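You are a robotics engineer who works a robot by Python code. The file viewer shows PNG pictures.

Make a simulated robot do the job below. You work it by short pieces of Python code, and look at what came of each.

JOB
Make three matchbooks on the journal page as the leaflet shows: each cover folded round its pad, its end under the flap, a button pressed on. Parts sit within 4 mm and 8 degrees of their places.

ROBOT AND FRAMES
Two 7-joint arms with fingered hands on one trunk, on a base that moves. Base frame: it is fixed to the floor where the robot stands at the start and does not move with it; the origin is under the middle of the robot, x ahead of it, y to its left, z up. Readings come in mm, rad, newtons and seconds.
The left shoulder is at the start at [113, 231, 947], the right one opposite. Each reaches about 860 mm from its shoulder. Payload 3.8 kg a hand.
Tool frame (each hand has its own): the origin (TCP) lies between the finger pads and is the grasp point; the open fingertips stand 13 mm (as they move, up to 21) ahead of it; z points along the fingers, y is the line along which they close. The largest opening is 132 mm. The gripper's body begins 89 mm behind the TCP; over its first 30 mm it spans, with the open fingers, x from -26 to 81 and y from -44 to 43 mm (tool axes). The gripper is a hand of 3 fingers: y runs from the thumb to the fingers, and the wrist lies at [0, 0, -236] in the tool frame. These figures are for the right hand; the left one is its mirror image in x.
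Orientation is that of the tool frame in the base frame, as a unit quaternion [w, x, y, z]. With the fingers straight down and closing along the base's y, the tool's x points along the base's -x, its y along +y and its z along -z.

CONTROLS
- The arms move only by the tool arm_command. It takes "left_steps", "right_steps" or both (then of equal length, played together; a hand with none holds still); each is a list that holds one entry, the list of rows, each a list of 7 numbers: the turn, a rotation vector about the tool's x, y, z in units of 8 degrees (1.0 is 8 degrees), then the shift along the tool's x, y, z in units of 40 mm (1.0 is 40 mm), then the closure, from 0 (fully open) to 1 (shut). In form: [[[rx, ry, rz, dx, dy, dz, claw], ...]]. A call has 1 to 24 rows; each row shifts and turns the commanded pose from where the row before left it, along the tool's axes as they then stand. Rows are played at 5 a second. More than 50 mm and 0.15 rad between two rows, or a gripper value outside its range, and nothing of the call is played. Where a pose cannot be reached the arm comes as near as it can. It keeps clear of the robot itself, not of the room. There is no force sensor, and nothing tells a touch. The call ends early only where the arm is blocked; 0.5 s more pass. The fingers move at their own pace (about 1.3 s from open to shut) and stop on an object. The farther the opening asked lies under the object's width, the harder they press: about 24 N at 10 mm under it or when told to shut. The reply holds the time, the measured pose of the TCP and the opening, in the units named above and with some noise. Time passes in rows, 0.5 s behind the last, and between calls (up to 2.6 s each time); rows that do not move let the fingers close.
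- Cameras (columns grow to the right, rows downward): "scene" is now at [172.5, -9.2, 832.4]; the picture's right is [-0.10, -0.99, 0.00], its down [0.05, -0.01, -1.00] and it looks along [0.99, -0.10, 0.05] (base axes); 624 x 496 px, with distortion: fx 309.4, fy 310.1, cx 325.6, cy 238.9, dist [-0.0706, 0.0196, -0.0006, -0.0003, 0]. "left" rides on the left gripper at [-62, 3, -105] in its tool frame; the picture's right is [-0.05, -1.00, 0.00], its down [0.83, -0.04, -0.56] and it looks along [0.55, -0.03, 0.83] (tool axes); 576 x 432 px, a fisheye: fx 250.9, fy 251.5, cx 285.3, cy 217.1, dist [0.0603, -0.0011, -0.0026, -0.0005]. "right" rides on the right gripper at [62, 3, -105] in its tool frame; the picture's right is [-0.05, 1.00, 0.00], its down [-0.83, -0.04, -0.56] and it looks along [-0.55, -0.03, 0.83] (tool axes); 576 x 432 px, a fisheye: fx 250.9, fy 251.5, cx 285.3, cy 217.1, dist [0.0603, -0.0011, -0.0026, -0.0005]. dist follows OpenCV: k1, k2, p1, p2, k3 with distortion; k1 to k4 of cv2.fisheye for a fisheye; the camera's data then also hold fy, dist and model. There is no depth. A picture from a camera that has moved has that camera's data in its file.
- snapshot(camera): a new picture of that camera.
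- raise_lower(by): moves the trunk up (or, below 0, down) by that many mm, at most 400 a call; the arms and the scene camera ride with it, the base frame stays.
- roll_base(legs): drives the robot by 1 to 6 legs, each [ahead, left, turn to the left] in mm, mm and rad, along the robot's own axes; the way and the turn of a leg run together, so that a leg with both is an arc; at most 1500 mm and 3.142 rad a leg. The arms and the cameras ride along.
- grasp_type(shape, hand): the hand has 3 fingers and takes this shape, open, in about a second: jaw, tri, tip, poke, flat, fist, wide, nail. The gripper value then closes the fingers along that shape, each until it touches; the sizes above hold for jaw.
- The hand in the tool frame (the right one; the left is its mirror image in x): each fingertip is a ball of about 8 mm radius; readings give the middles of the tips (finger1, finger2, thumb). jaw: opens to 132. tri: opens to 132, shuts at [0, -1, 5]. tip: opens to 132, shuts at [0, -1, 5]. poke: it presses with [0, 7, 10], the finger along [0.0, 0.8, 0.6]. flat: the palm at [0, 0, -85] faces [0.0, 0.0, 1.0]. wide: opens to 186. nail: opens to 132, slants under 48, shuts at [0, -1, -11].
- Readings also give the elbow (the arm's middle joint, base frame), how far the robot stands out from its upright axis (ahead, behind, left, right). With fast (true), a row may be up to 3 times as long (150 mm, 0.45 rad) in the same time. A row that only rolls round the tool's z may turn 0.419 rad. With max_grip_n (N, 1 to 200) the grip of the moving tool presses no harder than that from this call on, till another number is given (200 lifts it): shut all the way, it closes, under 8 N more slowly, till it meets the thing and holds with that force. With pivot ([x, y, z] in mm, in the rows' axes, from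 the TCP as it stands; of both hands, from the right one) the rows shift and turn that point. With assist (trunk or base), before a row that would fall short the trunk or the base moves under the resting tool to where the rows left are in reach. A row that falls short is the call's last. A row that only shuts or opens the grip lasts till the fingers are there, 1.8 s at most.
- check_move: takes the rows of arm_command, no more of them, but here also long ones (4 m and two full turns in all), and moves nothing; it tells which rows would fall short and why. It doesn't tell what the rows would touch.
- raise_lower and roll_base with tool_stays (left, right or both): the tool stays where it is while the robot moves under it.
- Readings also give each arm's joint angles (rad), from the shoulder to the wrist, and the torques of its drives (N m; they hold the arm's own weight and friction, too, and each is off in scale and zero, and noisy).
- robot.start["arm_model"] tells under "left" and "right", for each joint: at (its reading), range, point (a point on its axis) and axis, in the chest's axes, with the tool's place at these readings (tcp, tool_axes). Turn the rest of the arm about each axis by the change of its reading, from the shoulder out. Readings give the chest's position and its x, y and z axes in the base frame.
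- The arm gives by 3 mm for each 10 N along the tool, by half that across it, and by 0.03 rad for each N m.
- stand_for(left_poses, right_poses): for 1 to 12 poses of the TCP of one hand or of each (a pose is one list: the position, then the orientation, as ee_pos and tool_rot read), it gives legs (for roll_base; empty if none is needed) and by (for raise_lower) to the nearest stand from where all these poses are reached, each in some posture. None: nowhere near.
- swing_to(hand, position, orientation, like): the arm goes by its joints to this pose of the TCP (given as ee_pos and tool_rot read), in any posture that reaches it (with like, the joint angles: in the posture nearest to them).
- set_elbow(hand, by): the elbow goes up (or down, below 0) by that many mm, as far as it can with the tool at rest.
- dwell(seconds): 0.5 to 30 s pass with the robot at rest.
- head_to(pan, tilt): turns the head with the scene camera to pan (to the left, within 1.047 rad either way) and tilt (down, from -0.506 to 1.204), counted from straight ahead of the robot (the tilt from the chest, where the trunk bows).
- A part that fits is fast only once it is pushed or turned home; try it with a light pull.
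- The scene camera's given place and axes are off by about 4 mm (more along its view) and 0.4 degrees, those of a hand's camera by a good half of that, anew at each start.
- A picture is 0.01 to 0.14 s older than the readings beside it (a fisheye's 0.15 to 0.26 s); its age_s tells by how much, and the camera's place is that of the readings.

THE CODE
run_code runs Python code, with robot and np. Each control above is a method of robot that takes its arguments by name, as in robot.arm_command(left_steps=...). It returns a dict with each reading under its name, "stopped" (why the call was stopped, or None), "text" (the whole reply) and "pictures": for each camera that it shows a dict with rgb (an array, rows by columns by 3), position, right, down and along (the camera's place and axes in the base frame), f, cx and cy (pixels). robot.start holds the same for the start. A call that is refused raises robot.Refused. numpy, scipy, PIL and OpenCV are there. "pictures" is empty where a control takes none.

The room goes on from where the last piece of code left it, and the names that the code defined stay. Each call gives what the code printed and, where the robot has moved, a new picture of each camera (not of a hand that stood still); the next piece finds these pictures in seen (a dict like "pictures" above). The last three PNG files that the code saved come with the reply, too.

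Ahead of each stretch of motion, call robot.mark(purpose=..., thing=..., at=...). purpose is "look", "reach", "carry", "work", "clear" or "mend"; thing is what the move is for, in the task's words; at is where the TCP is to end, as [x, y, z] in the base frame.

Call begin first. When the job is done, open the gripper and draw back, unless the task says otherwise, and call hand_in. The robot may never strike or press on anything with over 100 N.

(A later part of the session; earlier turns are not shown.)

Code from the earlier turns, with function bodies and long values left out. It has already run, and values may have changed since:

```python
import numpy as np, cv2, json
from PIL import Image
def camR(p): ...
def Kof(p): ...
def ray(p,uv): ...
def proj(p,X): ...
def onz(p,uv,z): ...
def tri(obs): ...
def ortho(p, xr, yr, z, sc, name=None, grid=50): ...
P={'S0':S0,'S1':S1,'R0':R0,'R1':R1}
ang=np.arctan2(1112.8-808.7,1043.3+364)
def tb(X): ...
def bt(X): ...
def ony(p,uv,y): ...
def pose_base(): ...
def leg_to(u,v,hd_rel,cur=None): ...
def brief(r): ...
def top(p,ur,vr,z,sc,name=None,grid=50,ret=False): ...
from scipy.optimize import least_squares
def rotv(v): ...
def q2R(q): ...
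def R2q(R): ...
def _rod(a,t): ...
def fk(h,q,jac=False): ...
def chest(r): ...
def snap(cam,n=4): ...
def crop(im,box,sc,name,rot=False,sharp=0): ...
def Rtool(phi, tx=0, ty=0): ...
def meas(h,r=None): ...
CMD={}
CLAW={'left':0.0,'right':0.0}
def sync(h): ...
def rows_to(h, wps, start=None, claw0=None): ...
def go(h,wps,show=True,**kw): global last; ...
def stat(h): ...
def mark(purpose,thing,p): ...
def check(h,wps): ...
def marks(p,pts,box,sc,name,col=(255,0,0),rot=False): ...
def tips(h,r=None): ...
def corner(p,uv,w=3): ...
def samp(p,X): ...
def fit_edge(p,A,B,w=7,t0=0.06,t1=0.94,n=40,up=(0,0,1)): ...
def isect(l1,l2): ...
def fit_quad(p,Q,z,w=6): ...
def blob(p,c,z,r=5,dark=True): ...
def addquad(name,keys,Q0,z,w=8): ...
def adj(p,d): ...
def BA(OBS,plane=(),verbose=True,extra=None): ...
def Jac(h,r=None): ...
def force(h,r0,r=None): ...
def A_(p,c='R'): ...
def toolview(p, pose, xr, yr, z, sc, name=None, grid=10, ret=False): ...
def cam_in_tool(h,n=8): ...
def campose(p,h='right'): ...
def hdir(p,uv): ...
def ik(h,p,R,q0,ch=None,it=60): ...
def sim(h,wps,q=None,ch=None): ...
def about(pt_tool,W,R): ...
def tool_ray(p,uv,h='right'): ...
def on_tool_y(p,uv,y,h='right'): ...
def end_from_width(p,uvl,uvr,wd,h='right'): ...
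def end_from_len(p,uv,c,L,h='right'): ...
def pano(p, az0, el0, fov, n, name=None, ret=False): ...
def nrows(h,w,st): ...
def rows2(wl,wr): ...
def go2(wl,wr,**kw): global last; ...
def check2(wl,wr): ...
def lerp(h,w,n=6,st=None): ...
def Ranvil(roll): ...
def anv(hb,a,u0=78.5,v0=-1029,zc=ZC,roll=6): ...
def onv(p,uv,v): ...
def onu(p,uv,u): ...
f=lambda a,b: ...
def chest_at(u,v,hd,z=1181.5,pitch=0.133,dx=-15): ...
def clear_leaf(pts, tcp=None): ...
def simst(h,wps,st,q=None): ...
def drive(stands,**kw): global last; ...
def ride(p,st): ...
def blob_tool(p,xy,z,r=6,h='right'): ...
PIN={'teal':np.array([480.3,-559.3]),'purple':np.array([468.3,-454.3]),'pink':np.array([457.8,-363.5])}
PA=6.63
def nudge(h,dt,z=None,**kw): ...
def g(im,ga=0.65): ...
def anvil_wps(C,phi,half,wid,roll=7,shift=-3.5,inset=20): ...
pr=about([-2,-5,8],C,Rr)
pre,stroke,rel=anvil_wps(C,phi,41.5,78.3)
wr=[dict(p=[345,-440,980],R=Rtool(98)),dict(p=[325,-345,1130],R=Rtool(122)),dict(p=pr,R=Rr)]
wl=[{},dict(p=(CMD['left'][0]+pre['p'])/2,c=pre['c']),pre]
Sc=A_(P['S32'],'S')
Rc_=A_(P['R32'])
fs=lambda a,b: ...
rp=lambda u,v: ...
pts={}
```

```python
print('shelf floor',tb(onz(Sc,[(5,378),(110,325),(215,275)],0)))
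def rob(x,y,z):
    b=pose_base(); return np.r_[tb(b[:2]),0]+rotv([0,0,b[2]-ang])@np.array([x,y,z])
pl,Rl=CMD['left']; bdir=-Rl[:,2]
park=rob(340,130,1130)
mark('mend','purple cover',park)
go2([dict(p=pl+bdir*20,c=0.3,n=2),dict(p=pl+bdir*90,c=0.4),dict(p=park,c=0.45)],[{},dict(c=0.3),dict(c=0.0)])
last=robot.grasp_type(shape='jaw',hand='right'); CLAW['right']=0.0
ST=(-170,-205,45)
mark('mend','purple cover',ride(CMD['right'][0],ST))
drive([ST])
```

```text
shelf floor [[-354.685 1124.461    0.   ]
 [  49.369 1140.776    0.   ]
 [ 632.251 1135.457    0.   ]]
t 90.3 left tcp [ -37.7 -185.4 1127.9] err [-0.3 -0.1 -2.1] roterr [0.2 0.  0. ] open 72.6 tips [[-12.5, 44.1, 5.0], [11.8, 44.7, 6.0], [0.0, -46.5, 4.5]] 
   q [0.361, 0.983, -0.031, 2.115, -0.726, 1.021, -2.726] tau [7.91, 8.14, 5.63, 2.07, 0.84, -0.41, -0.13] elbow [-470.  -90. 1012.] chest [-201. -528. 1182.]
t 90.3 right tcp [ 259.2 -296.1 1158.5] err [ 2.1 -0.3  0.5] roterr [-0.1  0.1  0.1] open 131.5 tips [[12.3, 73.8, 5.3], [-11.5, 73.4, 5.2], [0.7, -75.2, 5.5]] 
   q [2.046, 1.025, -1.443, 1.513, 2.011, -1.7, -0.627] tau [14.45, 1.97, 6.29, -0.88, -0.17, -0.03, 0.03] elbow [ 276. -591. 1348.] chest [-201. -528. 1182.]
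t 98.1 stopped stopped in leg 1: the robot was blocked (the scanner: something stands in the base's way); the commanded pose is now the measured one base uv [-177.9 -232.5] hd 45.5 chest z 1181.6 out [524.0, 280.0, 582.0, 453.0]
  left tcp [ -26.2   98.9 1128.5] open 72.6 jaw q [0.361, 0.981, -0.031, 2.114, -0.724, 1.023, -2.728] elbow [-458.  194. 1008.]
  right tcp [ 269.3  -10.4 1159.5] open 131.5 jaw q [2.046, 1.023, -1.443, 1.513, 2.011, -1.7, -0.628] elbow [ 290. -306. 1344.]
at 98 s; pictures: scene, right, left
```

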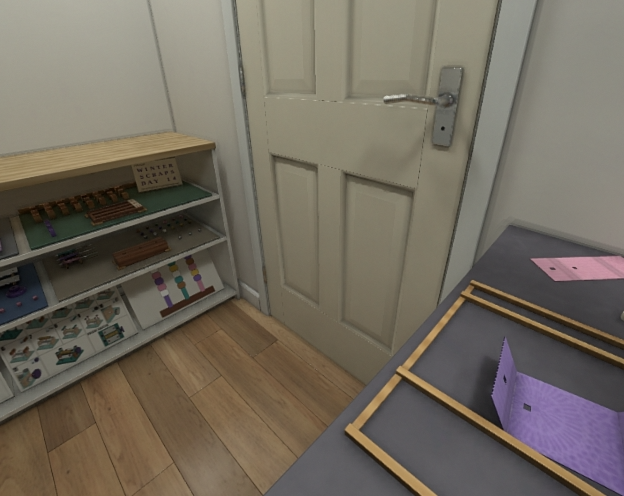

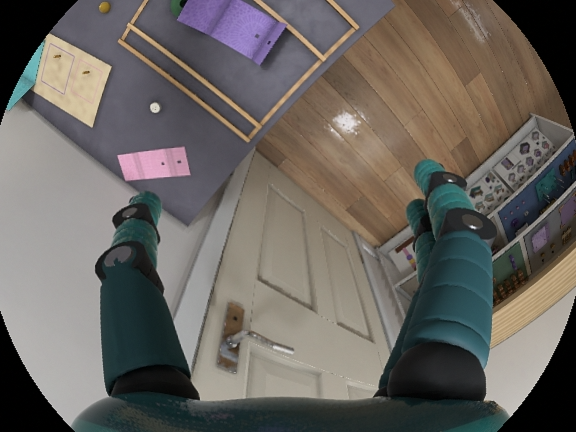

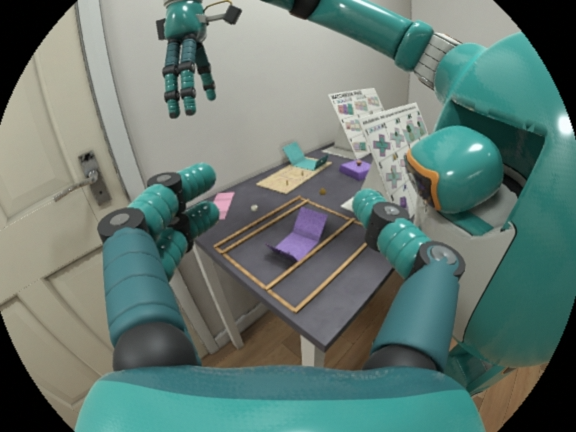

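```python
ap=np.radians(-82.3); a_=np.array([np.cos(ap),np.sin(ap),0]); b_=np.array([-np.sin(ap),np.cos(ap),0])
cr=np.array([214.2,-107.9,801.3]); th=np.radians(61.6); dfl=-a_*np.cos(th)+np.array([0,0,np.sin(th)])
Rg=Rtool(97.7,tx=28.4); G=cr+20*b_+31*dfl-5*Rg[:,2]; print(G,Rg[:,2],dfl)
wps=[dict(p=G-Rg[:,2]*45,R=Rg,c=1-34/132)]
sim('right',lerp('right',wps[0],4)+[dict(p=G)]); print(check('right',wps))
mark('mend','purple cover',G)
go('right',wps)
P['R33']=snap('right',3); P['S33']=snap('scene',2)
C4=[cr+b_*s+dfl*t for s in(-39.1,39.1) for t in(0,43)]
marks(A_(P['R33']),C4+[G+5*Rg[:,2],cr+12.5*a_],(150,40,450,300),4,'a.png',(255,255,0))
```

```text
[231.725 -88.252 832.967] [ 0.064 -0.471 -0.88 ] [-0.064  0.471  0.88 ]
[ 259.  -25. 1088.] q [ 1.99  0.98 -1.54  1.63  1.95 -1.64 -0.38] e 0.1 elbow [ 296. -292. 1328.] wrist [ 249.    4. 1322.]
[ 249.  -39. 1016.] q [ 1.92  0.91 -1.64  1.68  1.9  -1.6  -0.15] e 0.1 elbow [ 297. -268. 1303.] wrist [ 232.   18. 1245.]
[239. -53. 944.] q [ 1.83  0.8  -1.73  1.65  1.86 -1.56  0.06] e 0.1 elbow [ 294. -239. 1268.] wrist [ 220.   32. 1164.]
[229. -67. 873.] q [ 1.73  0.67 -1.82  1.54  1.84 -1.54  0.22] e 0.1 elbow [ 285. -209. 1223.] wrist [ 214.   44. 1080.]
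[232. -88. 833.] q [ 1.66  0.68 -1.86  1.57  1.78 -1.47  0.24] e 0.0 elbow [ 291. -217. 1202.] wrist [ 217.   23. 1041.]
every row is in reach
right fingertips at the last pose, as now bent (base frame): [[1015.0, 402.0, 833.0], [1037.0, 411.0, 833.0], [1071.0, 283.0, 903.0]]
t 100.1 right tcp [231.7 -66.9 872.5] err [ 2.8  0.1 -0.1] roterr [ 0.2 -0.2  0.1] open 36.6 tips [[12.2, 25.3, 5.2], [-12.1, 24.9, 5.5], [0.3, -28.7, 4.3]] 
   q [1.719, 0.675, -1.803, 1.546, 1.827, -1.552, 0.218] tau [16.59, 4.0, 5.41, 0.62, -0.18, -0.35, 0.09] elbow [ 288. -209. 1220.] chest [-186. -247. 1182.]
at 100 s; pictures: scene, right, a.png
```

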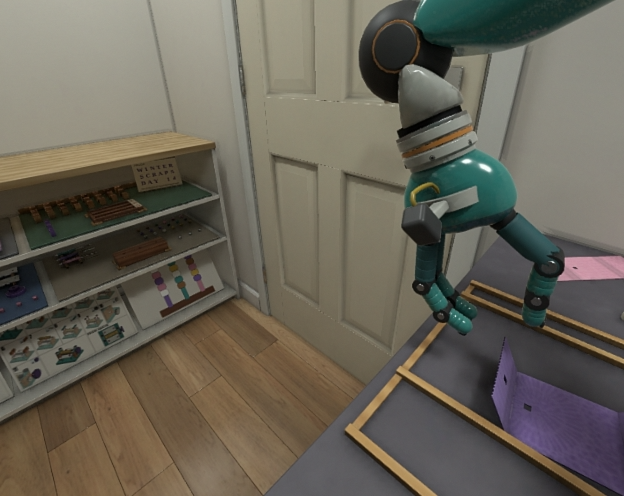

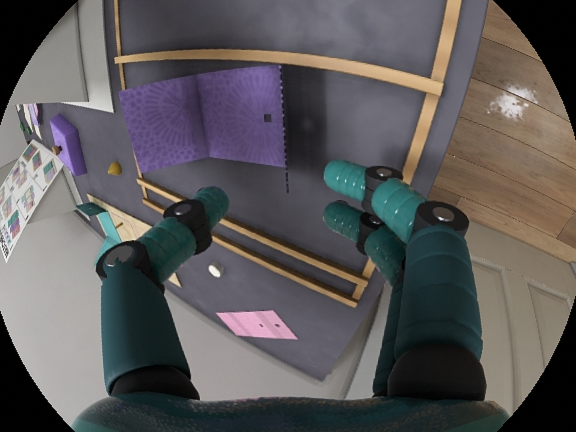

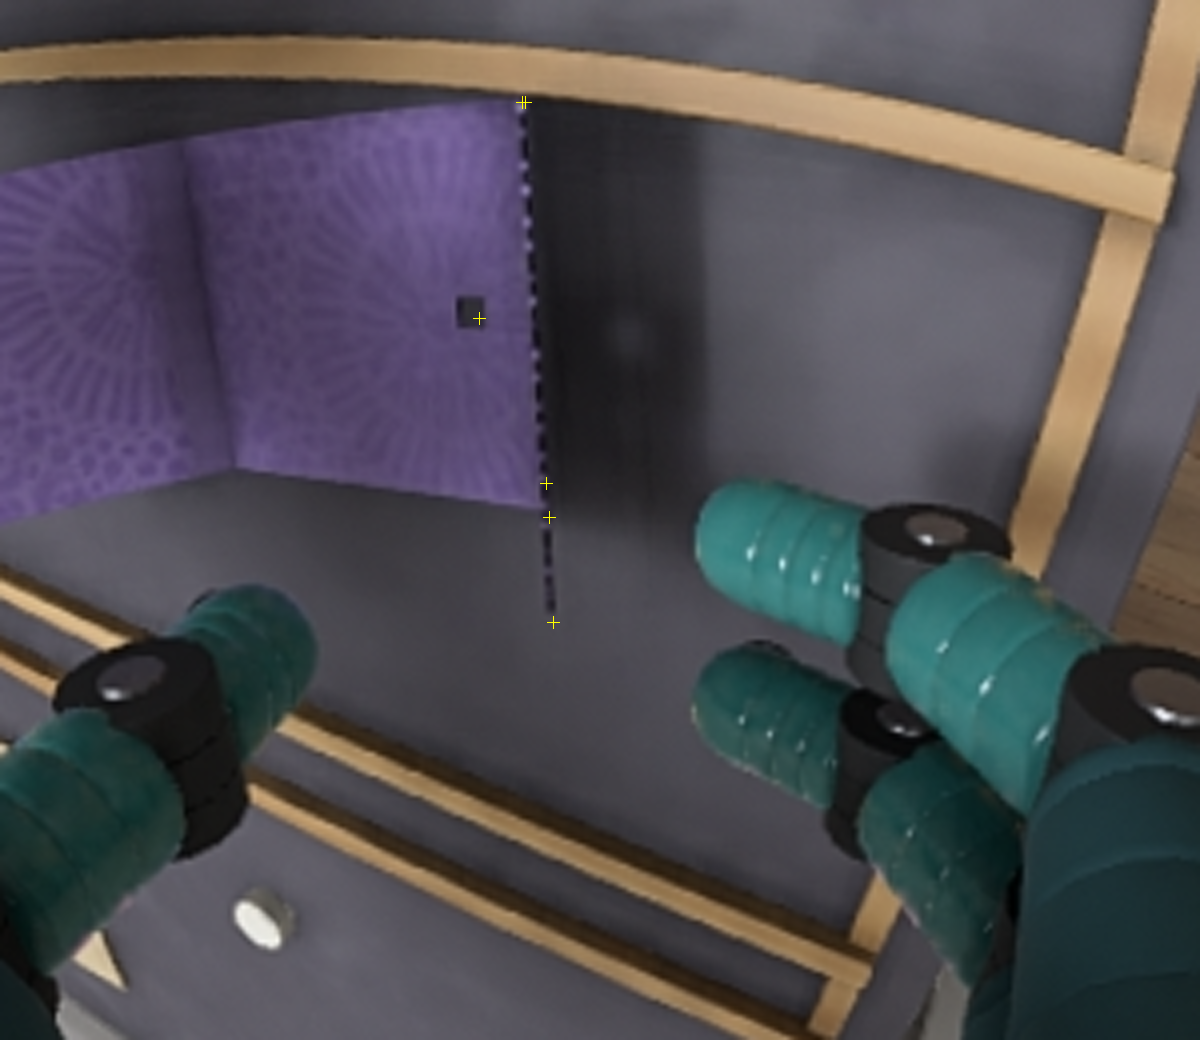

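```python
G2=G+[-1.5,0,0]
go('right',[dict(p=G2,step=16,c=1-26/132),dict(c=1.0,n=1),dict(n=1)])
go('right',[dict(p=G2+[2,0,10],n=2),dict(p=G2+[14,0,75],n=3)])
P['R34']=snap('right',3); P['S34']=snap('scene',2)
```

```text
t 102.7 right tcp [231.6 -87.9 832.8] err [ 1.3  0.4 -0.2] roterr [ 0.3 -0.1  0.2] open 0.2 tips [[11.9, 6.6, 4.7], [-12.4, 4.5, 4.9], [-0.2, -5.5, 3.3]] 
   q [1.662, 0.684, -1.854, 1.583, 1.77, -1.47, 0.241] tau [15.98, 3.76, 5.52, 0.86, -0.06, -0.46, 0.1] elbow [ 291. -220. 1201.] chest [-186. -246. 1182.]
t 104.1 right tcp [245.6 -89.6 908.2] err [ 1.4 -1.3  0.2] roterr [ 0.4 -0.2  0.2] open 0.2 tips [[11.9, 6.6, 4.7], [-12.4, 4.5, 4.9], [-0.2, -5.5, 3.3]] 
   q [1.766, 0.791, -1.787, 1.649, 1.841, -1.585, 0.208] tau [15.98, 3.12, 6.22, 0.48, 0.0, -0.51, 0.07] elbow [ 297. -239. 1247.] chest [-186. -247. 1182.]
at 104 s; pictures: scene, right
```

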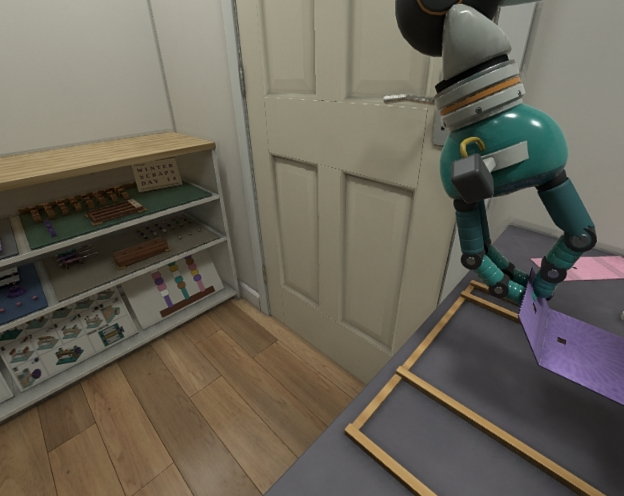

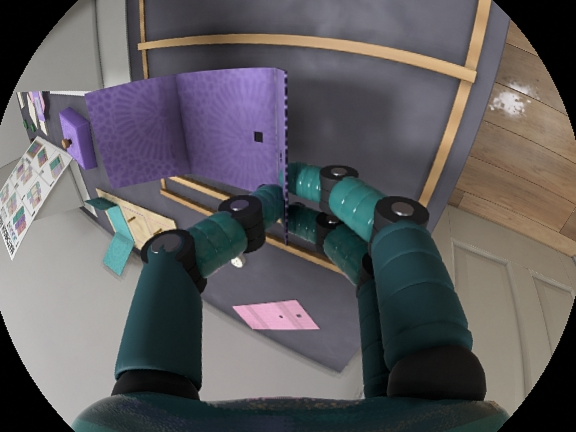

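```python
crop(g(P['R34']['rgb'],0.8),(160,55,310,255),7,'a.png')
```

```text
at 104 s; pictures: a.png
```

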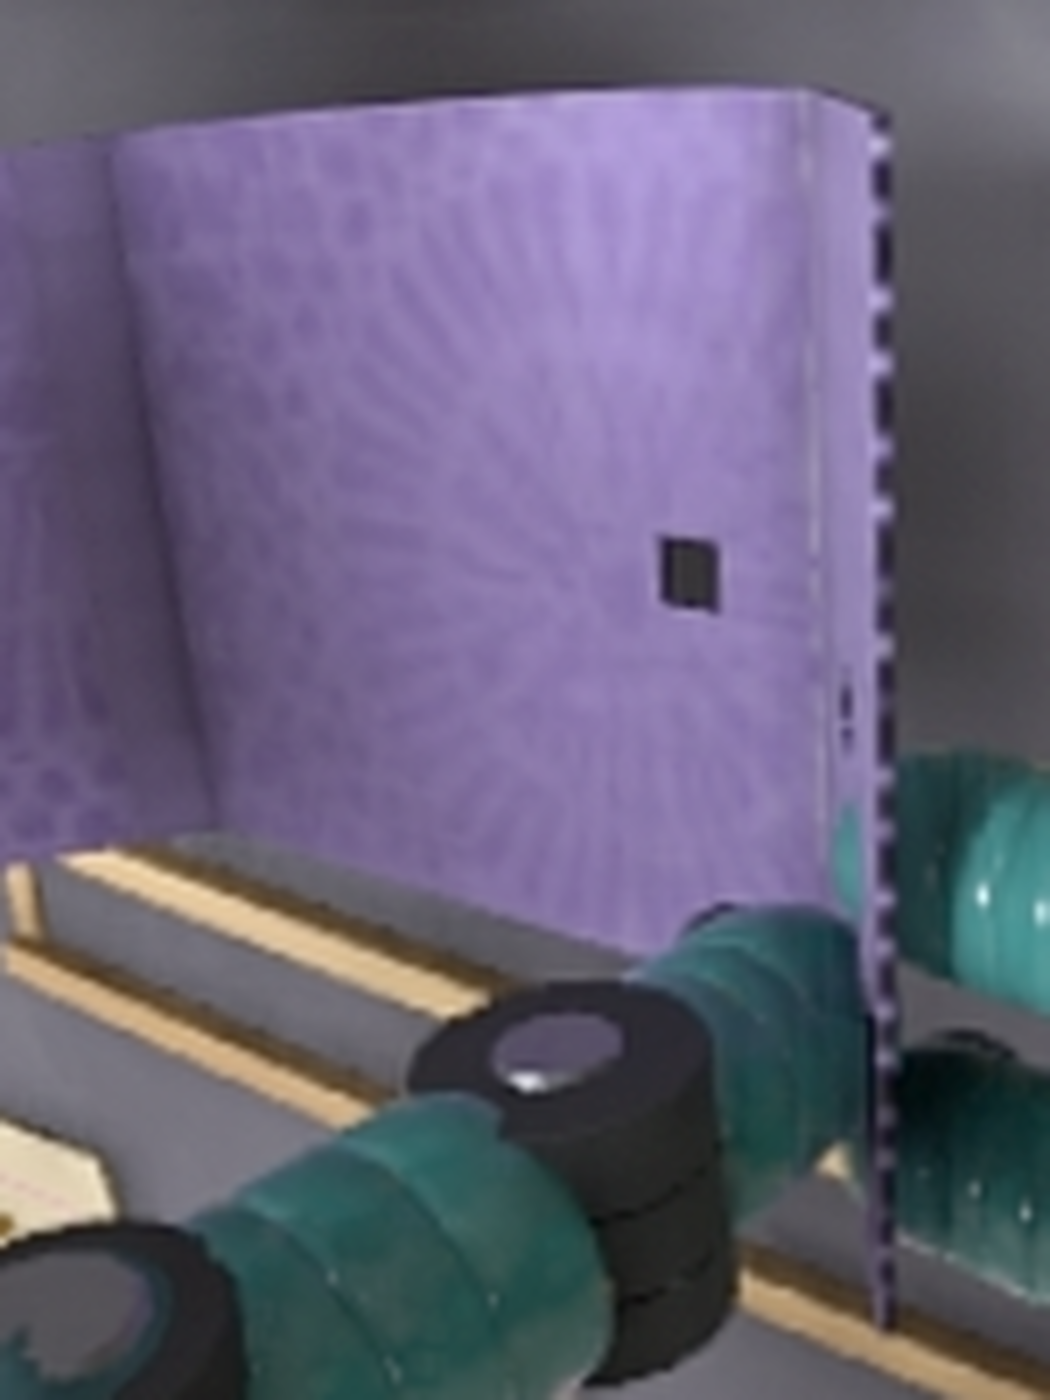

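```python
def pnp(p,obj,uv,X0,R0_,h='right'):
    pc=A_(p,h[0].upper()); obj=np.array(obj,float); uv=np.array(uv,float)
    def res(x): return (proj(pc,bt(x[:3]+obj@(R0_@rotv(x[3:6])).T))-uv).ravel()
    s=least_squares(res,np.r_[X0,0,0,0]); return s.x[:3],R0_@rotv(s.x[3:6]),s.fun
f=lambda a,b:(160+a/7-.5,55+b/7-.5)
obj=[(-12.5,-39.15,0),(70.5,-39.15,0),(70.5,39.15,0),(0,0,0)]
uv=[f(806,89),f(110,137),f(220,828),f(690,574)]
Xc,Rcard,e=pnp(P['R34'],obj,uv,[230,-120,876],np.stack([a_,b_,[0,0,1]],1)); print(Xc,Rcard,e)
po=campose(P['R34']); holeT=po[1].T@(Xc-po[0]); RcT=po[1].T@Rcard; print(holeT,RcT)
Sc=A_(P['S34'],'S'); print(proj(Sc,bt(Xc)),proj(Sc,bt(Xc+Rcard@obj[0])))
Rwant=rotv([0,0,np.radians(PA)]); Rp=Rwant@RcT.T; print(Rp, Rp@holeT)
crop(P['S34']['rgb'],(480,240,624,420),6,'a.png')
```

```text
[ 228.706 -124.392  876.757] [[ 0.086  0.996 -0.003]
 [-0.995  0.086 -0.05 ]
 [-0.05   0.007  0.999]] [-0.002  0.308 -0.054 -0.378  0.201  0.409 -0.123 -0.336]
[ 20.543 -15.547  43.311] [[ 0.052 -0.999  0.005]
 [-0.857 -0.048 -0.513]
 [ 0.512  0.023 -0.859]]
[565.906 341.651] [543.408 366.428]
[[ 0.167 -0.846  0.506]
 [-0.986 -0.146  0.082]
 [ 0.005 -0.513 -0.859]] [ 38.516 -14.445 -29.111]
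at 104 s; pictures: a.png
```

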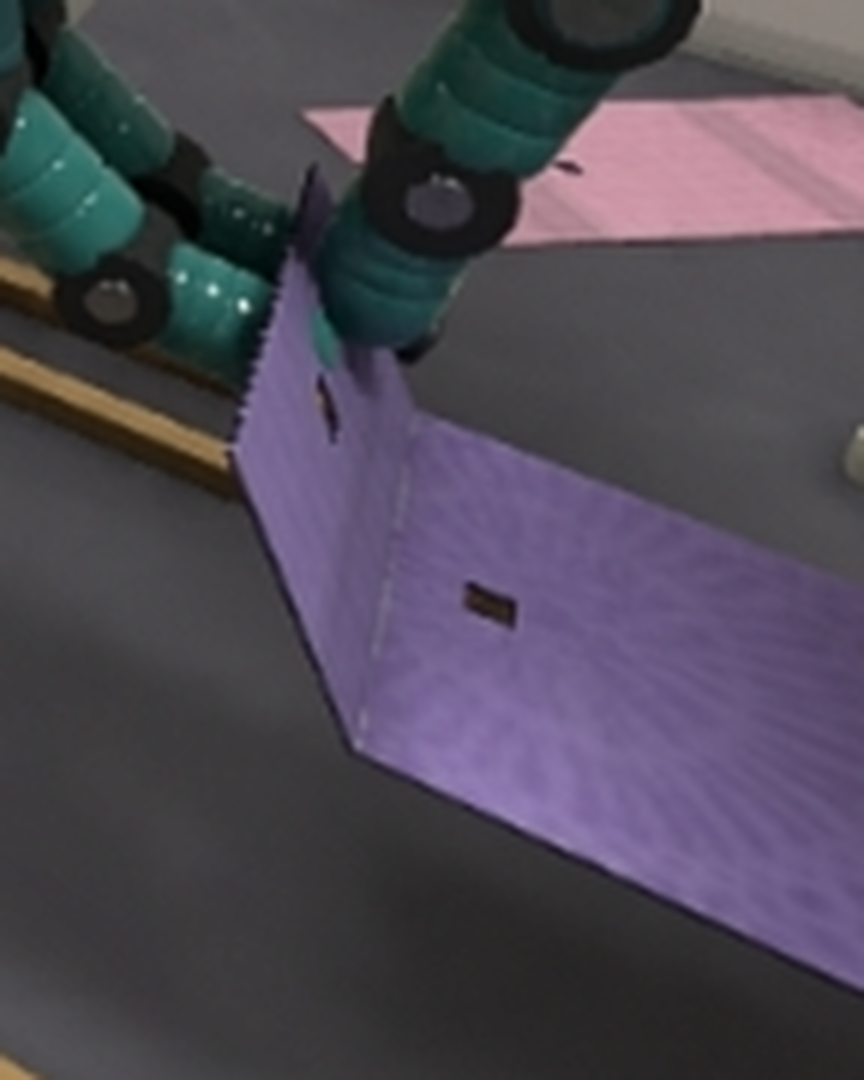

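```python
ZP=803.7
off=Rp@holeT; Tf=np.r_[PIN['purple'],ZP]-off; print(Tf)
mid=lerp('right',dict(p=Tf,R=Rp),10)
wps=[dict(p=[350,-215,925],R=mid[4]['R']),dict(p=[405,-340,915],R=mid[8]['R']),dict(p=Tf+[-4,40,48],R=Rp)]
simst('right',wps+[dict(p=Tf,R=Rp)],(-177.9,-232.5,45.5)); print(check('right',wps))
mark('carry','purple cover',Tf)
go('right',wps,max_grip_n=10)
P['R35']=snap('right',3)
top(A_(P['R35']),(410,600),(-560,-330),ZP,5,'a.png',20)
```

```text
[ 429.784 -439.855  832.811]
[ 350 -215  925] q [ 1.81  1.3  -1.95  2.16  1.31 -1.48 -0.47] e 0.0 elbow [ 322. -395. 1284.] wrist [ 255. -147. 1130.] sh [   9. -378. 1200.] leaf 178
[ 405 -340  915] q [ 1.77  1.95 -2.15  2.37  0.8  -1.07 -1.32] e 0.1 elbow [ 242. -590. 1278.] wrist [ 284. -341. 1118.] sh [  10. -378. 1199.] leaf 103
[ 426. -400.  881.] q [ 1.67  2.1  -2.24  2.26  0.67 -0.75 -1.57] e 0.0 elbow [ 205. -625. 1275.] wrist [ 306. -419. 1084.] sh [  10. -378. 1197.] leaf 105
[ 430. -440.  833.] q [ 1.63  2.04 -2.42  2.14  0.41 -0.58 -1.35] e 0.0 elbow [ 216. -617. 1272.] wrist [ 310. -459. 1036.] sh [  10. -379. 1197.] leaf 94
every row is in reach
right fingertips at the last pose, as now bent (base frame): [[1313.0, 52.0, 872.0], [1305.0, 75.0, 873.0], [1317.0, 67.0, 880.0]]
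t 107.1 right tcp [ 427.  -400.1  880.1] err [ 1.2 -0.3 -0.7] roterr [-0.  -0.2  0.2] open 0.2 tips [[11.7, 6.8, 5.1], [-12.4, 4.5, 4.9], [0.2, -7.5, 3.8]] 
   q [1.597, 2.07, -2.196, 2.255, 0.648, -0.745, -1.52] tau [3.44, 1.6, 5.46, 1.92, -0.45, -0.11, 0.06] elbow [ 212. -622. 1282.] chest [-189. -248. 1183.]
at 107 s; pictures: scene, right, a.png
```

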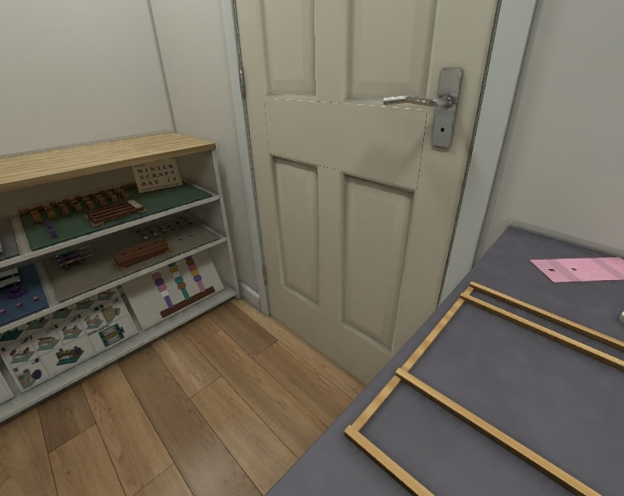

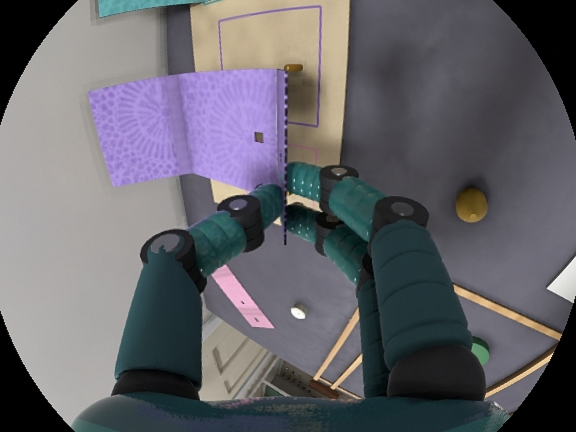

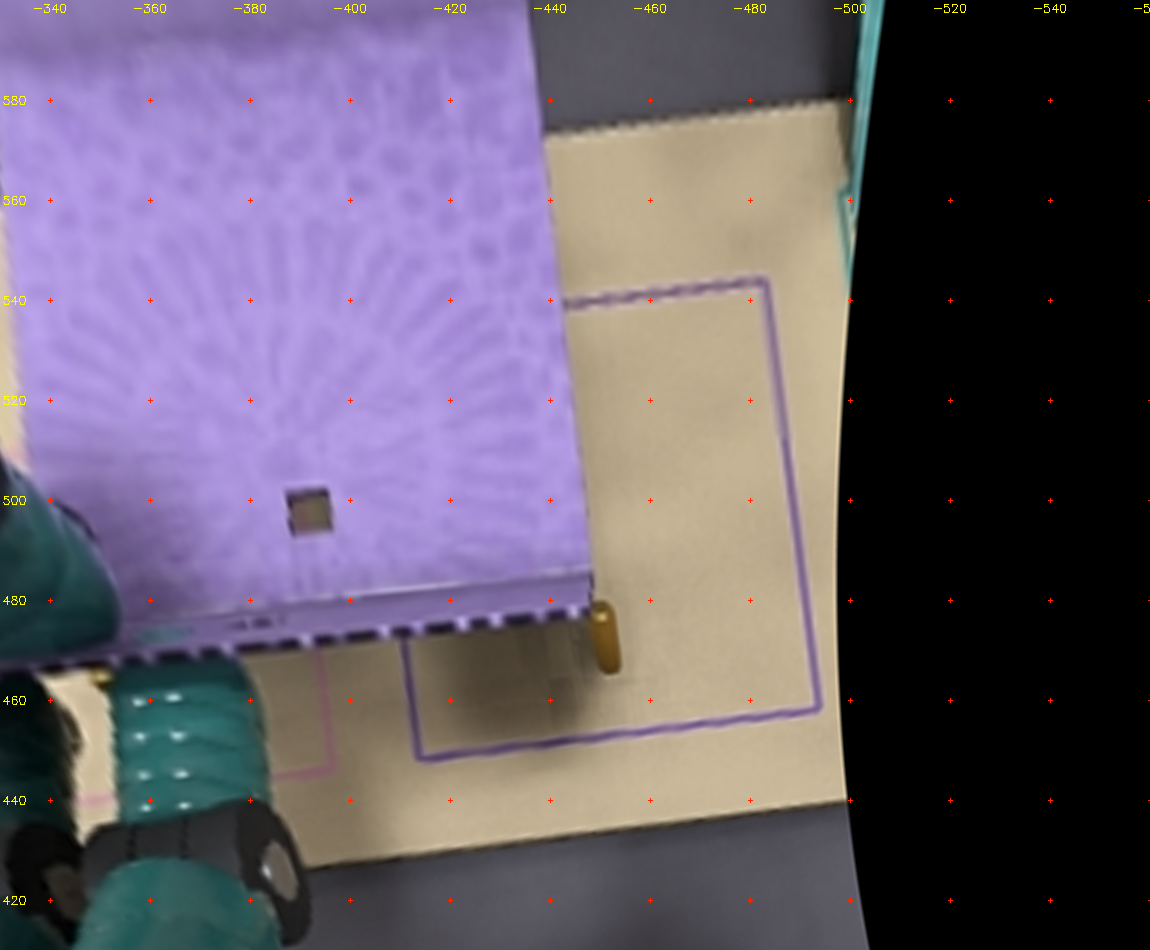

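```python
po=campose(P['R35']); hw=po[0]+po[1]@holeT; print(hw)
d=np.array([467.5,-452.0,824.5])-hw; tg=CMD['right'][0]+d; print(tg)
go('right',[dict(p=tg+[0,3,10],step=25),dict(p=tg,n=2)])
P['R36']=snap('right',3)
po=campose(P['R36']); hw=po[0]+po[1]@holeT; print(hw, tb(P['R36']['position']))
top(A_(P['R36']),(hw[0]-15,hw[0]+15),(hw[1]-15,hw[1]+15),hw[2],25,'a.png',4)
```

```text
[ 465.362 -413.68   850.082]
[ 427.922 -438.175  855.229]
t 108.2 right tcp [ 429.1 -437.1  854.6] err [ 1.1  1.1 -0.6] roterr [ 0.2 -0.2 -0. ] open 0.2 tips [[11.7, 6.8, 5.1], [-12.4, 4.5, 4.9], [0.2, -7.5, 3.8]] 
   q [1.463, 2.089, -2.189, 2.201, 0.515, -0.611, -1.438] tau [2.04, 3.37, 4.73, 1.48, -0.47, -0.11, 0.11] elbow [ 208. -623. 1283.] chest [-186. -246. 1181.]
[ 467.392 -452.955  826.809] [ 383.766 -507.506  944.2  ]
at 108 s; pictures: scene, right, a.png
```

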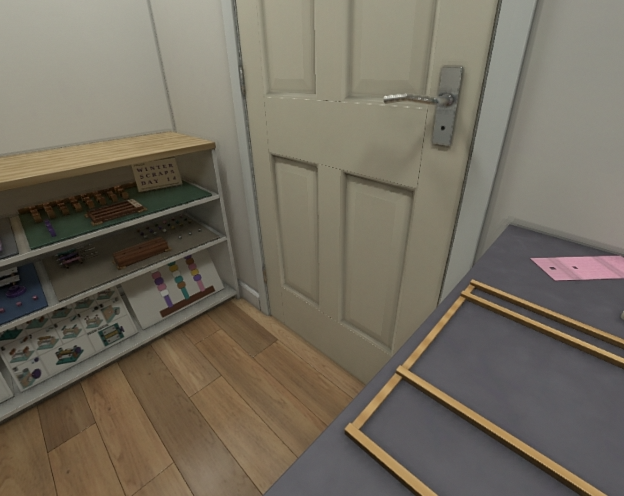

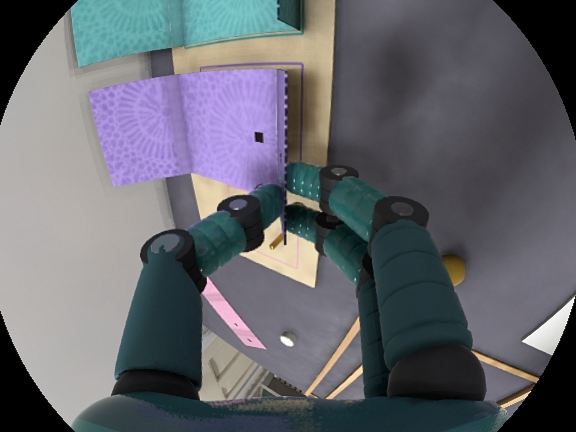

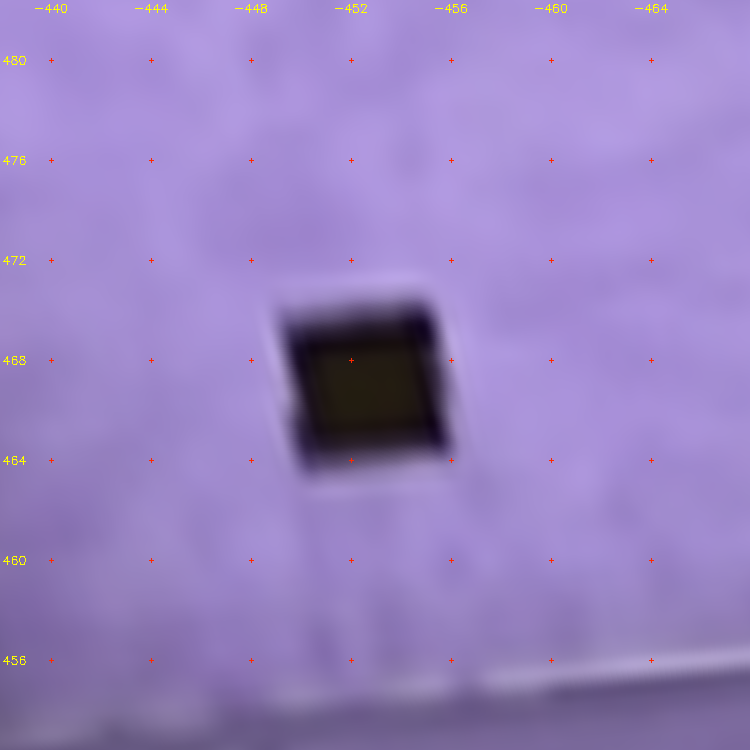

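```python
def register(pa,pb,ur,vr,z,mask=None,sc=4,ca='R',cb='R'):
    # rigid 2D shift of the page between two top views (a: reference)
    A=top(A_(pa,ca),ur,vr,z,sc,None,0,True); B=top(A_(pb,cb),ur,vr,z,sc,None,0,True); return A,B
A=top(A_(P['R35']),(430,590),(-510,-440),ZP,7,None,10,True); B=top(A_(P['R36']),(430,590),(-510,-440),ZP,7,None,10,True)
Image.fromarray(np.hstack([A,B])).save('a.png')
```

```text
at 108 s; pictures: a.png
```

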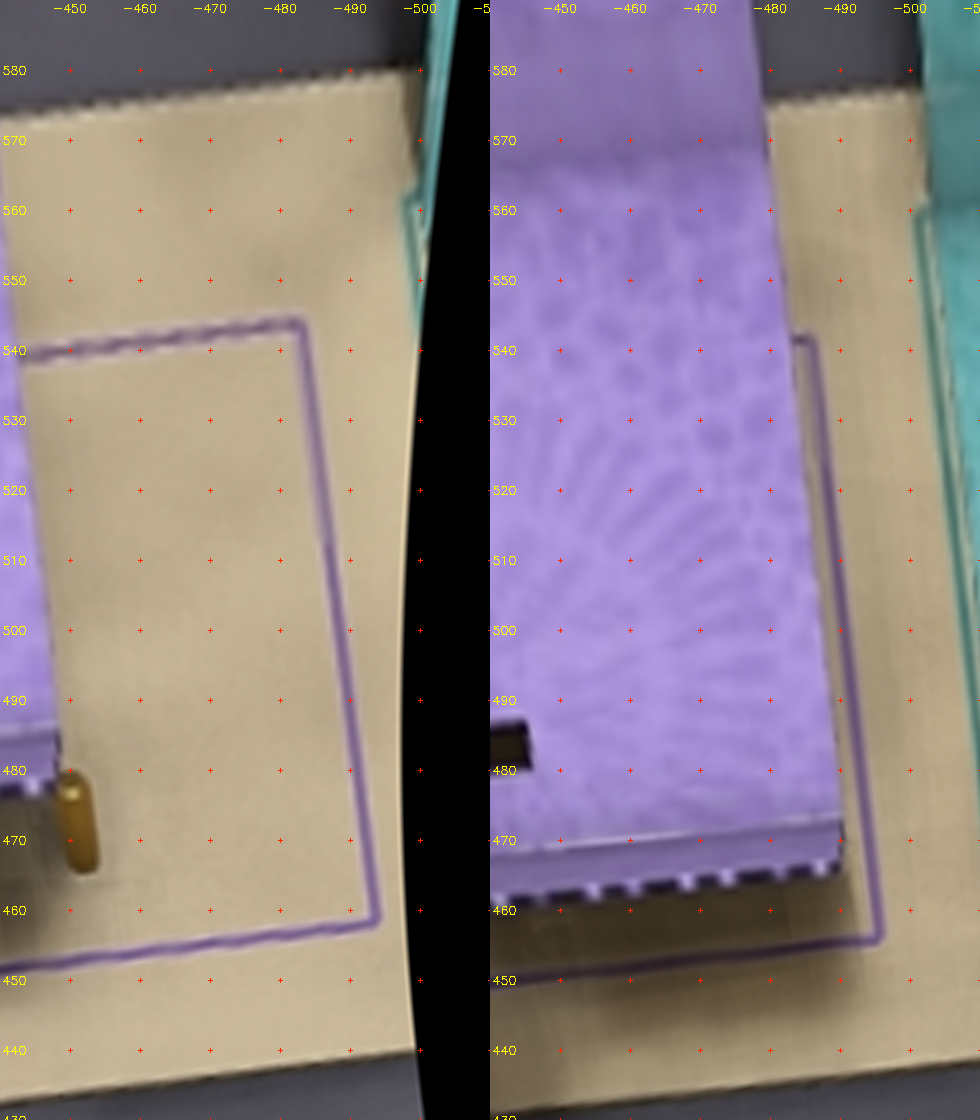

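```python
tg=CMD['right'][0]+[-2.0,-1.0,-4]
go('right',[dict(p=tg,n=2)])
P['R37']=snap('right',3)
po=campose(P['R37']); hw=po[0]+po[1]@holeT; print(hw)
top(A_(P['R37']),(hw[0]-15,hw[0]+15),(hw[1]-15,hw[1]+15),hw[2],25,'a.png',4)
```

```text
t 109.0 right tcp [ 428.2 -438.3  849.2] err [ 2.3  0.8 -2. ] roterr [ 0.  -0.3  0.2] open 0.2 tips [[11.7, 6.8, 5.1], [-12.4, 4.5, 4.9], [0.2, -7.5, 3.8]] 
   q [1.459, 2.082, -2.203, 2.197, 0.483, -0.607, -1.407] tau [1.75, 2.96, 4.51, 1.12, -0.52, -0.1, 0.13] elbow [ 211. -623. 1281.] chest [-186. -245. 1181.]
[ 466.726 -453.712  820.606]
at 109 s; pictures: scene, right, a.png
```

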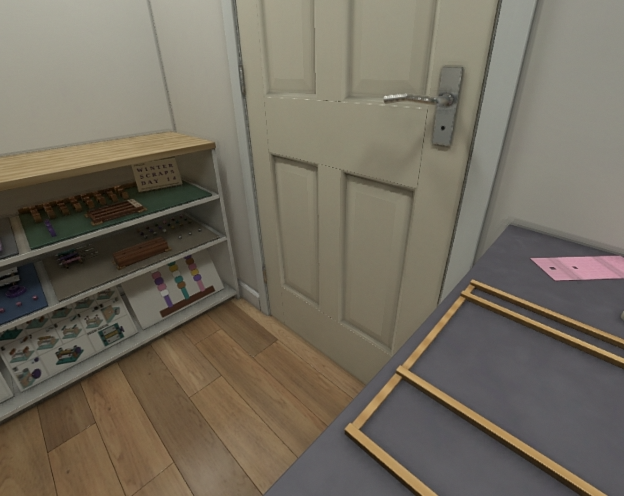

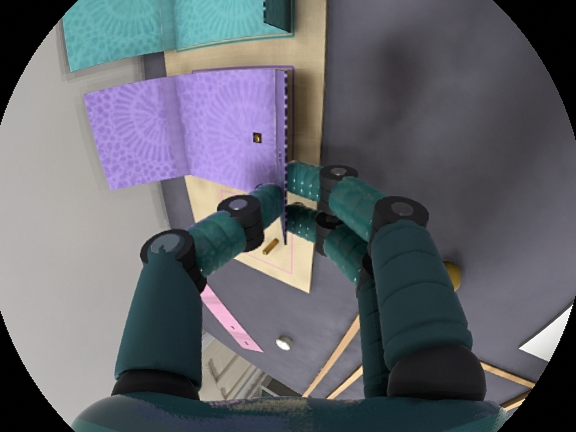

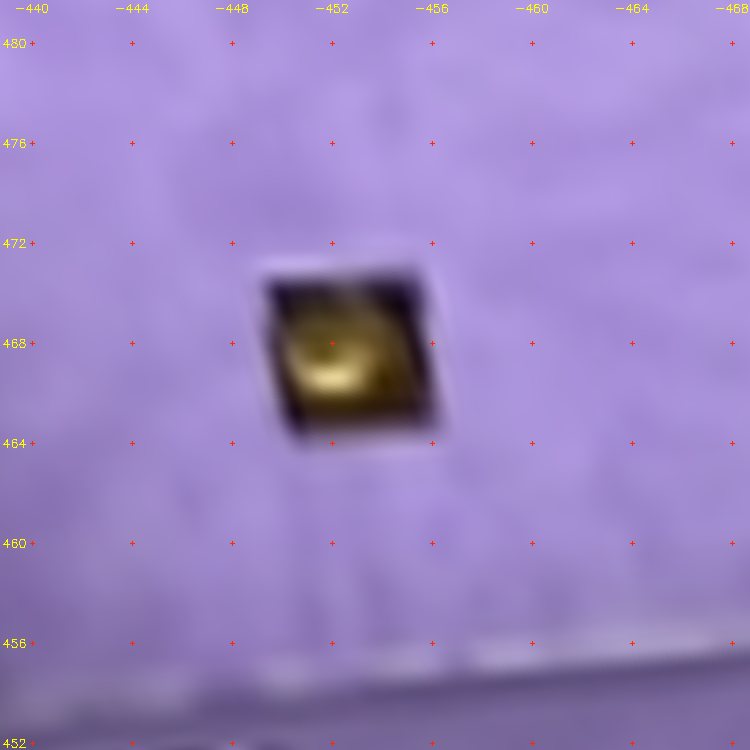

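```python
tg=CMD['right'][0]+[0.2,1.2,0]
go('right',[dict(p=tg+[0,0,-3]),dict(p=np.r_[tg[:2],835],step=5)])
P['R38']=snap('right',3)
top(A_(P['R38']),(430,590),(-540,-390),ZP,6,'a.png',20)
```

```text
t 110.1 right tcp [ 428.6 -435.8  834.5] err [ 2.5  2.2 -0.5] roterr [ 0.  -0.3  0.2] open 0.2 tips [[11.7, 6.8, 5.1], [-12.4, 4.5, 4.9], [0.2, -7.5, 3.8]] 
   q [1.36, 2.016, -2.161, 2.176, 0.379, -0.593, -1.269] tau [2.29, 3.91, 4.31, 1.07, -0.48, -0.26, 0.11] elbow [ 226. -611. 1279.] chest [-186. -245. 1181.]
at 110 s; pictures: scene, right, a.png
```

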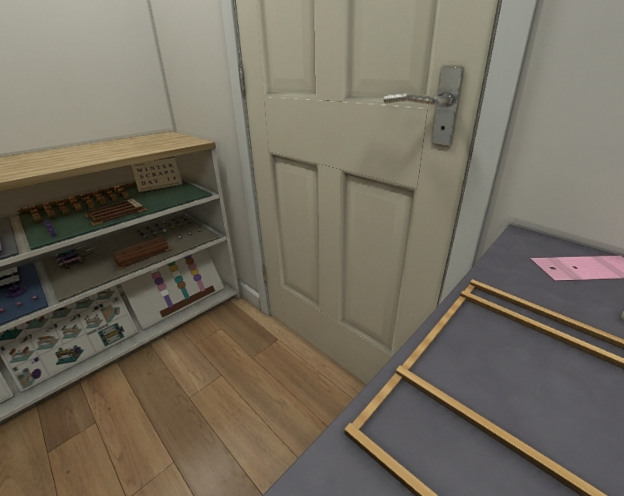

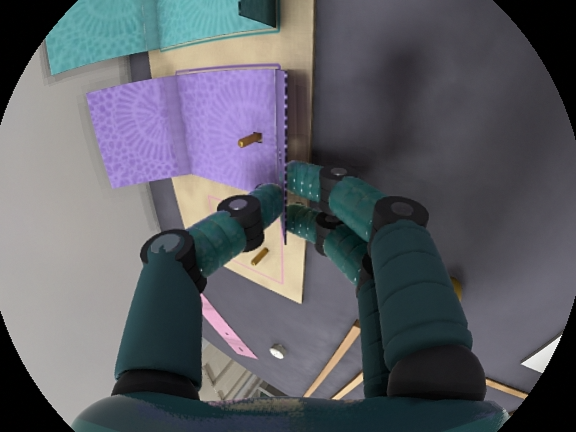

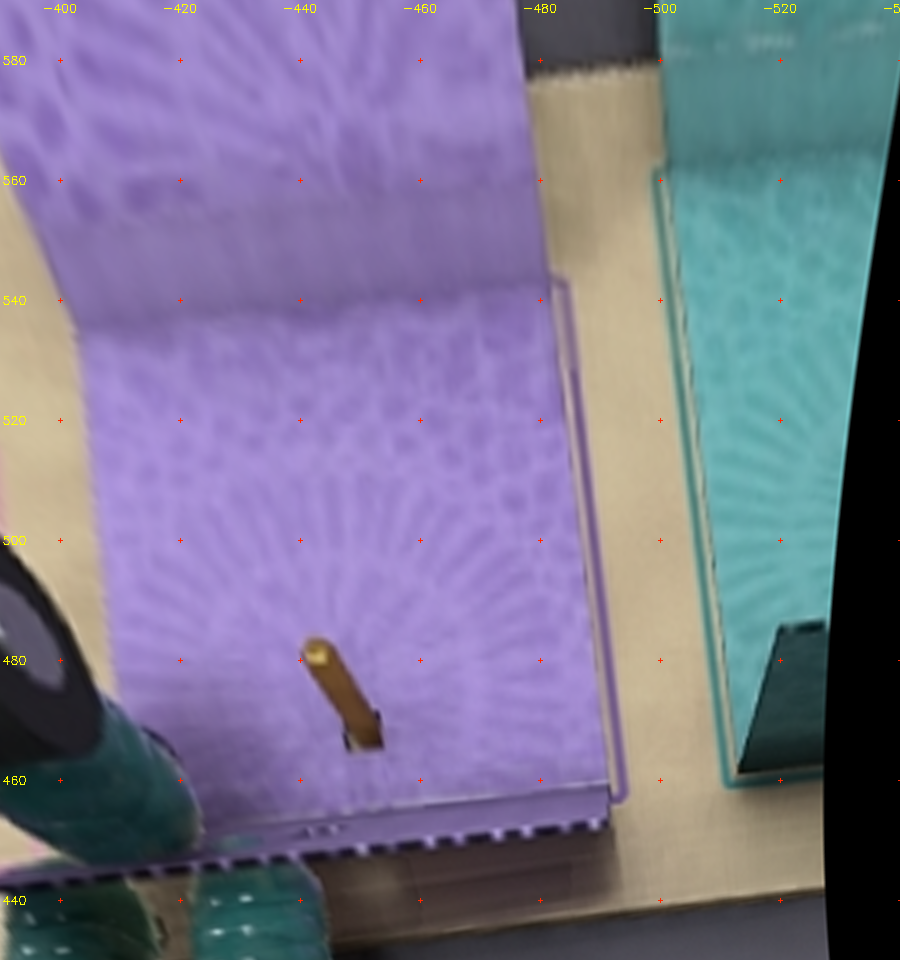

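```python
p0,R0_=CMD['right']
mark('clear','purple cover',p0-R0_[:,2]*45)
go('right',[dict(p=p0+[0,0,-1.2]),dict(c=1-26/132,n=3),dict(p=p0-R0_[:,2]*45,step=16),dict(p=p0-R0_[:,2]*45+[10,40,35],c=0.3,n=2)],max_grip_n=200,show=False)
P['R39']=snap('right',2)
last=robot.grasp_type(shape='nail',hand='right'); CLAW['right']=0.0
wps=[dict(p=[470,-270,915],R=Rtool(115,tx=10),c=0.3),dict(p=[533,-140,850],R=Rtool(44.4),c=1-61/132)]
simst('right',wps+[dict(p=[537,-137,803],R=Rtool(44.4))],(-177.9,-232.5,45.5)); print(check('right',wps))
top(A_(P['R39']),(400,620),(-560,-300),ZP,4,'a.png',20)
```

```text
[ 470 -270  915] q [ 1.54  1.53 -1.7   1.63  1.65 -1.3  -0.81] e 0.0 elbow [ 314. -475. 1256.] wrist [ 453. -233. 1148.] sh [  11. -379. 1195.] leaf 163
[ 533 -140  850] q [ 1.44  1.05 -1.66  0.9   1.9  -1.2   0.1 ] e 0.1 elbow [ 332. -339. 1184.] wrist [ 533. -140. 1086.] sh [  11. -380. 1193.] leaf 122
[ 537 -137  803] q [ 1.36  0.95 -1.66  0.74  1.92 -1.16  0.03] e 0.1 elbow [ 326. -318. 1150.] wrist [ 537. -137. 1039.] sh [  11. -380. 1192.] leaf 102
every row is in reach
right fingertips at the last pose, as now bent (base frame): [[1390.0, 408.0, 845.0], [1410.0, 395.0, 845.0], [1320.0, 279.0, 844.0]]
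at 114 s; pictures: scene, right, a.png
```

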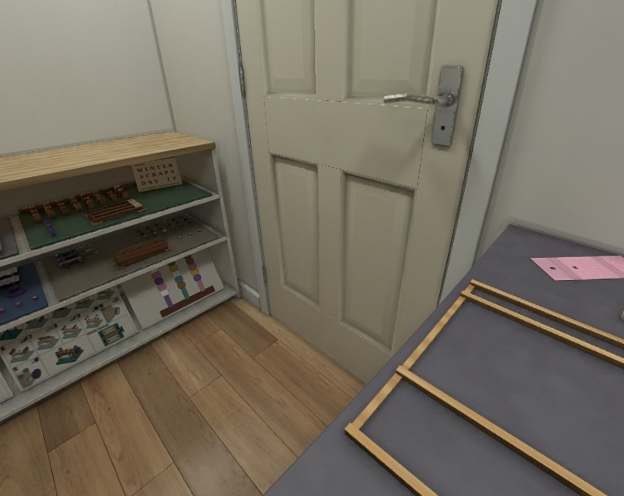

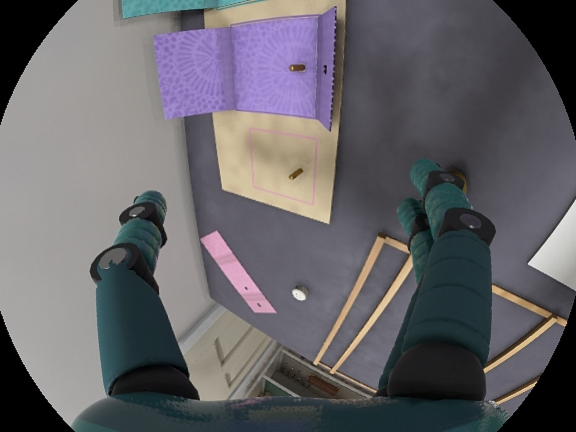

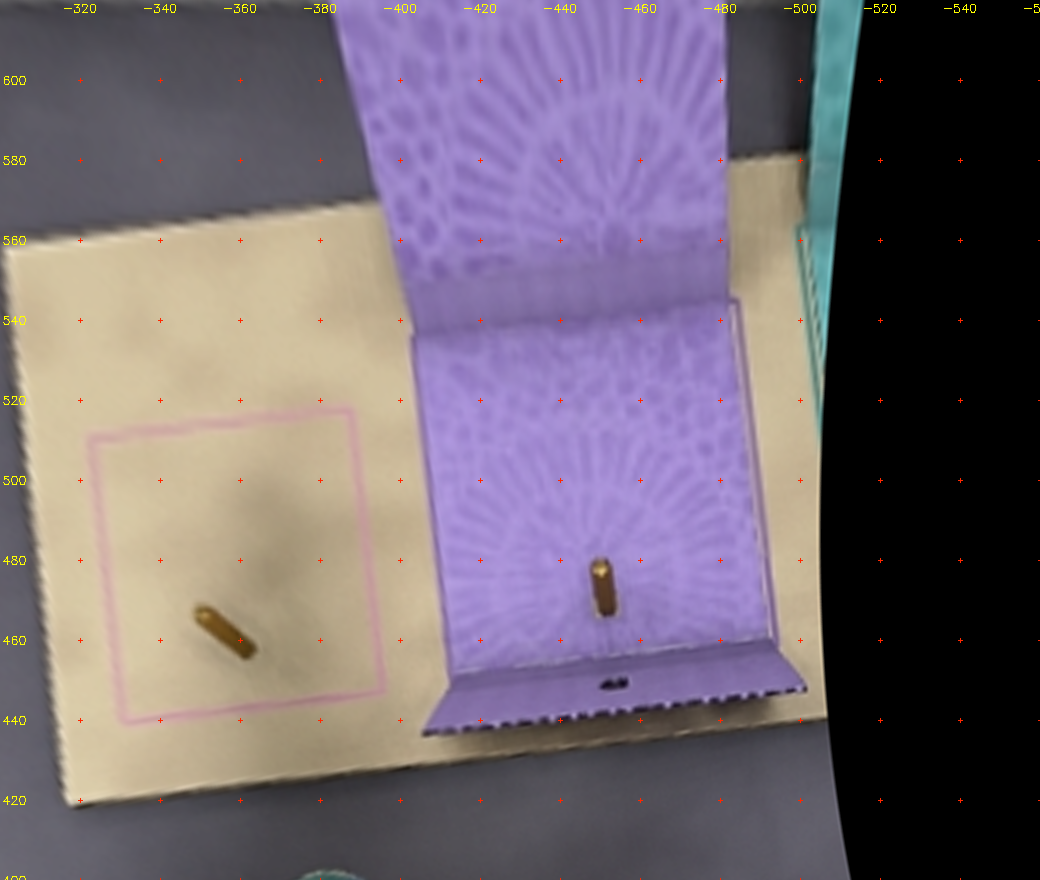

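```python
mark('reach','pink cover',[537,-137,808])
go('right',[wps[0],dict(p=[530,-146,865],R=Rtool(50),c=1-61/132),dict(p=[536,-137,822],R=Rtool(44.4),step=22)])
P['R40']=snap('right',3); po=campose(P['R40'])
toolview(A_(P['R40']),po,(-100,90),(-60,60),po[0][2]-801.5,6,'a.png')
```

```text
t 119.3 right tcp [ 536.1 -137.   819.7] err [ 0.1 -0.  -2.3] roterr [ 0.3 -0.2  0.1] open 61.7 tips [[11.8, 37.8, -1.1], [-11.8, 36.8, -1.3], [0.2, -36.9, -2.8]] 
   q [1.396, 0.974, -1.662, 0.792, 1.92, -1.171, 0.058] tau [16.41, 6.13, 4.99, -0.56, -0.11, -0.1, 0.05] elbow [ 332. -324. 1163.] chest [-187. -246. 1183.]
at 119 s; pictures: scene, right, a.png
```

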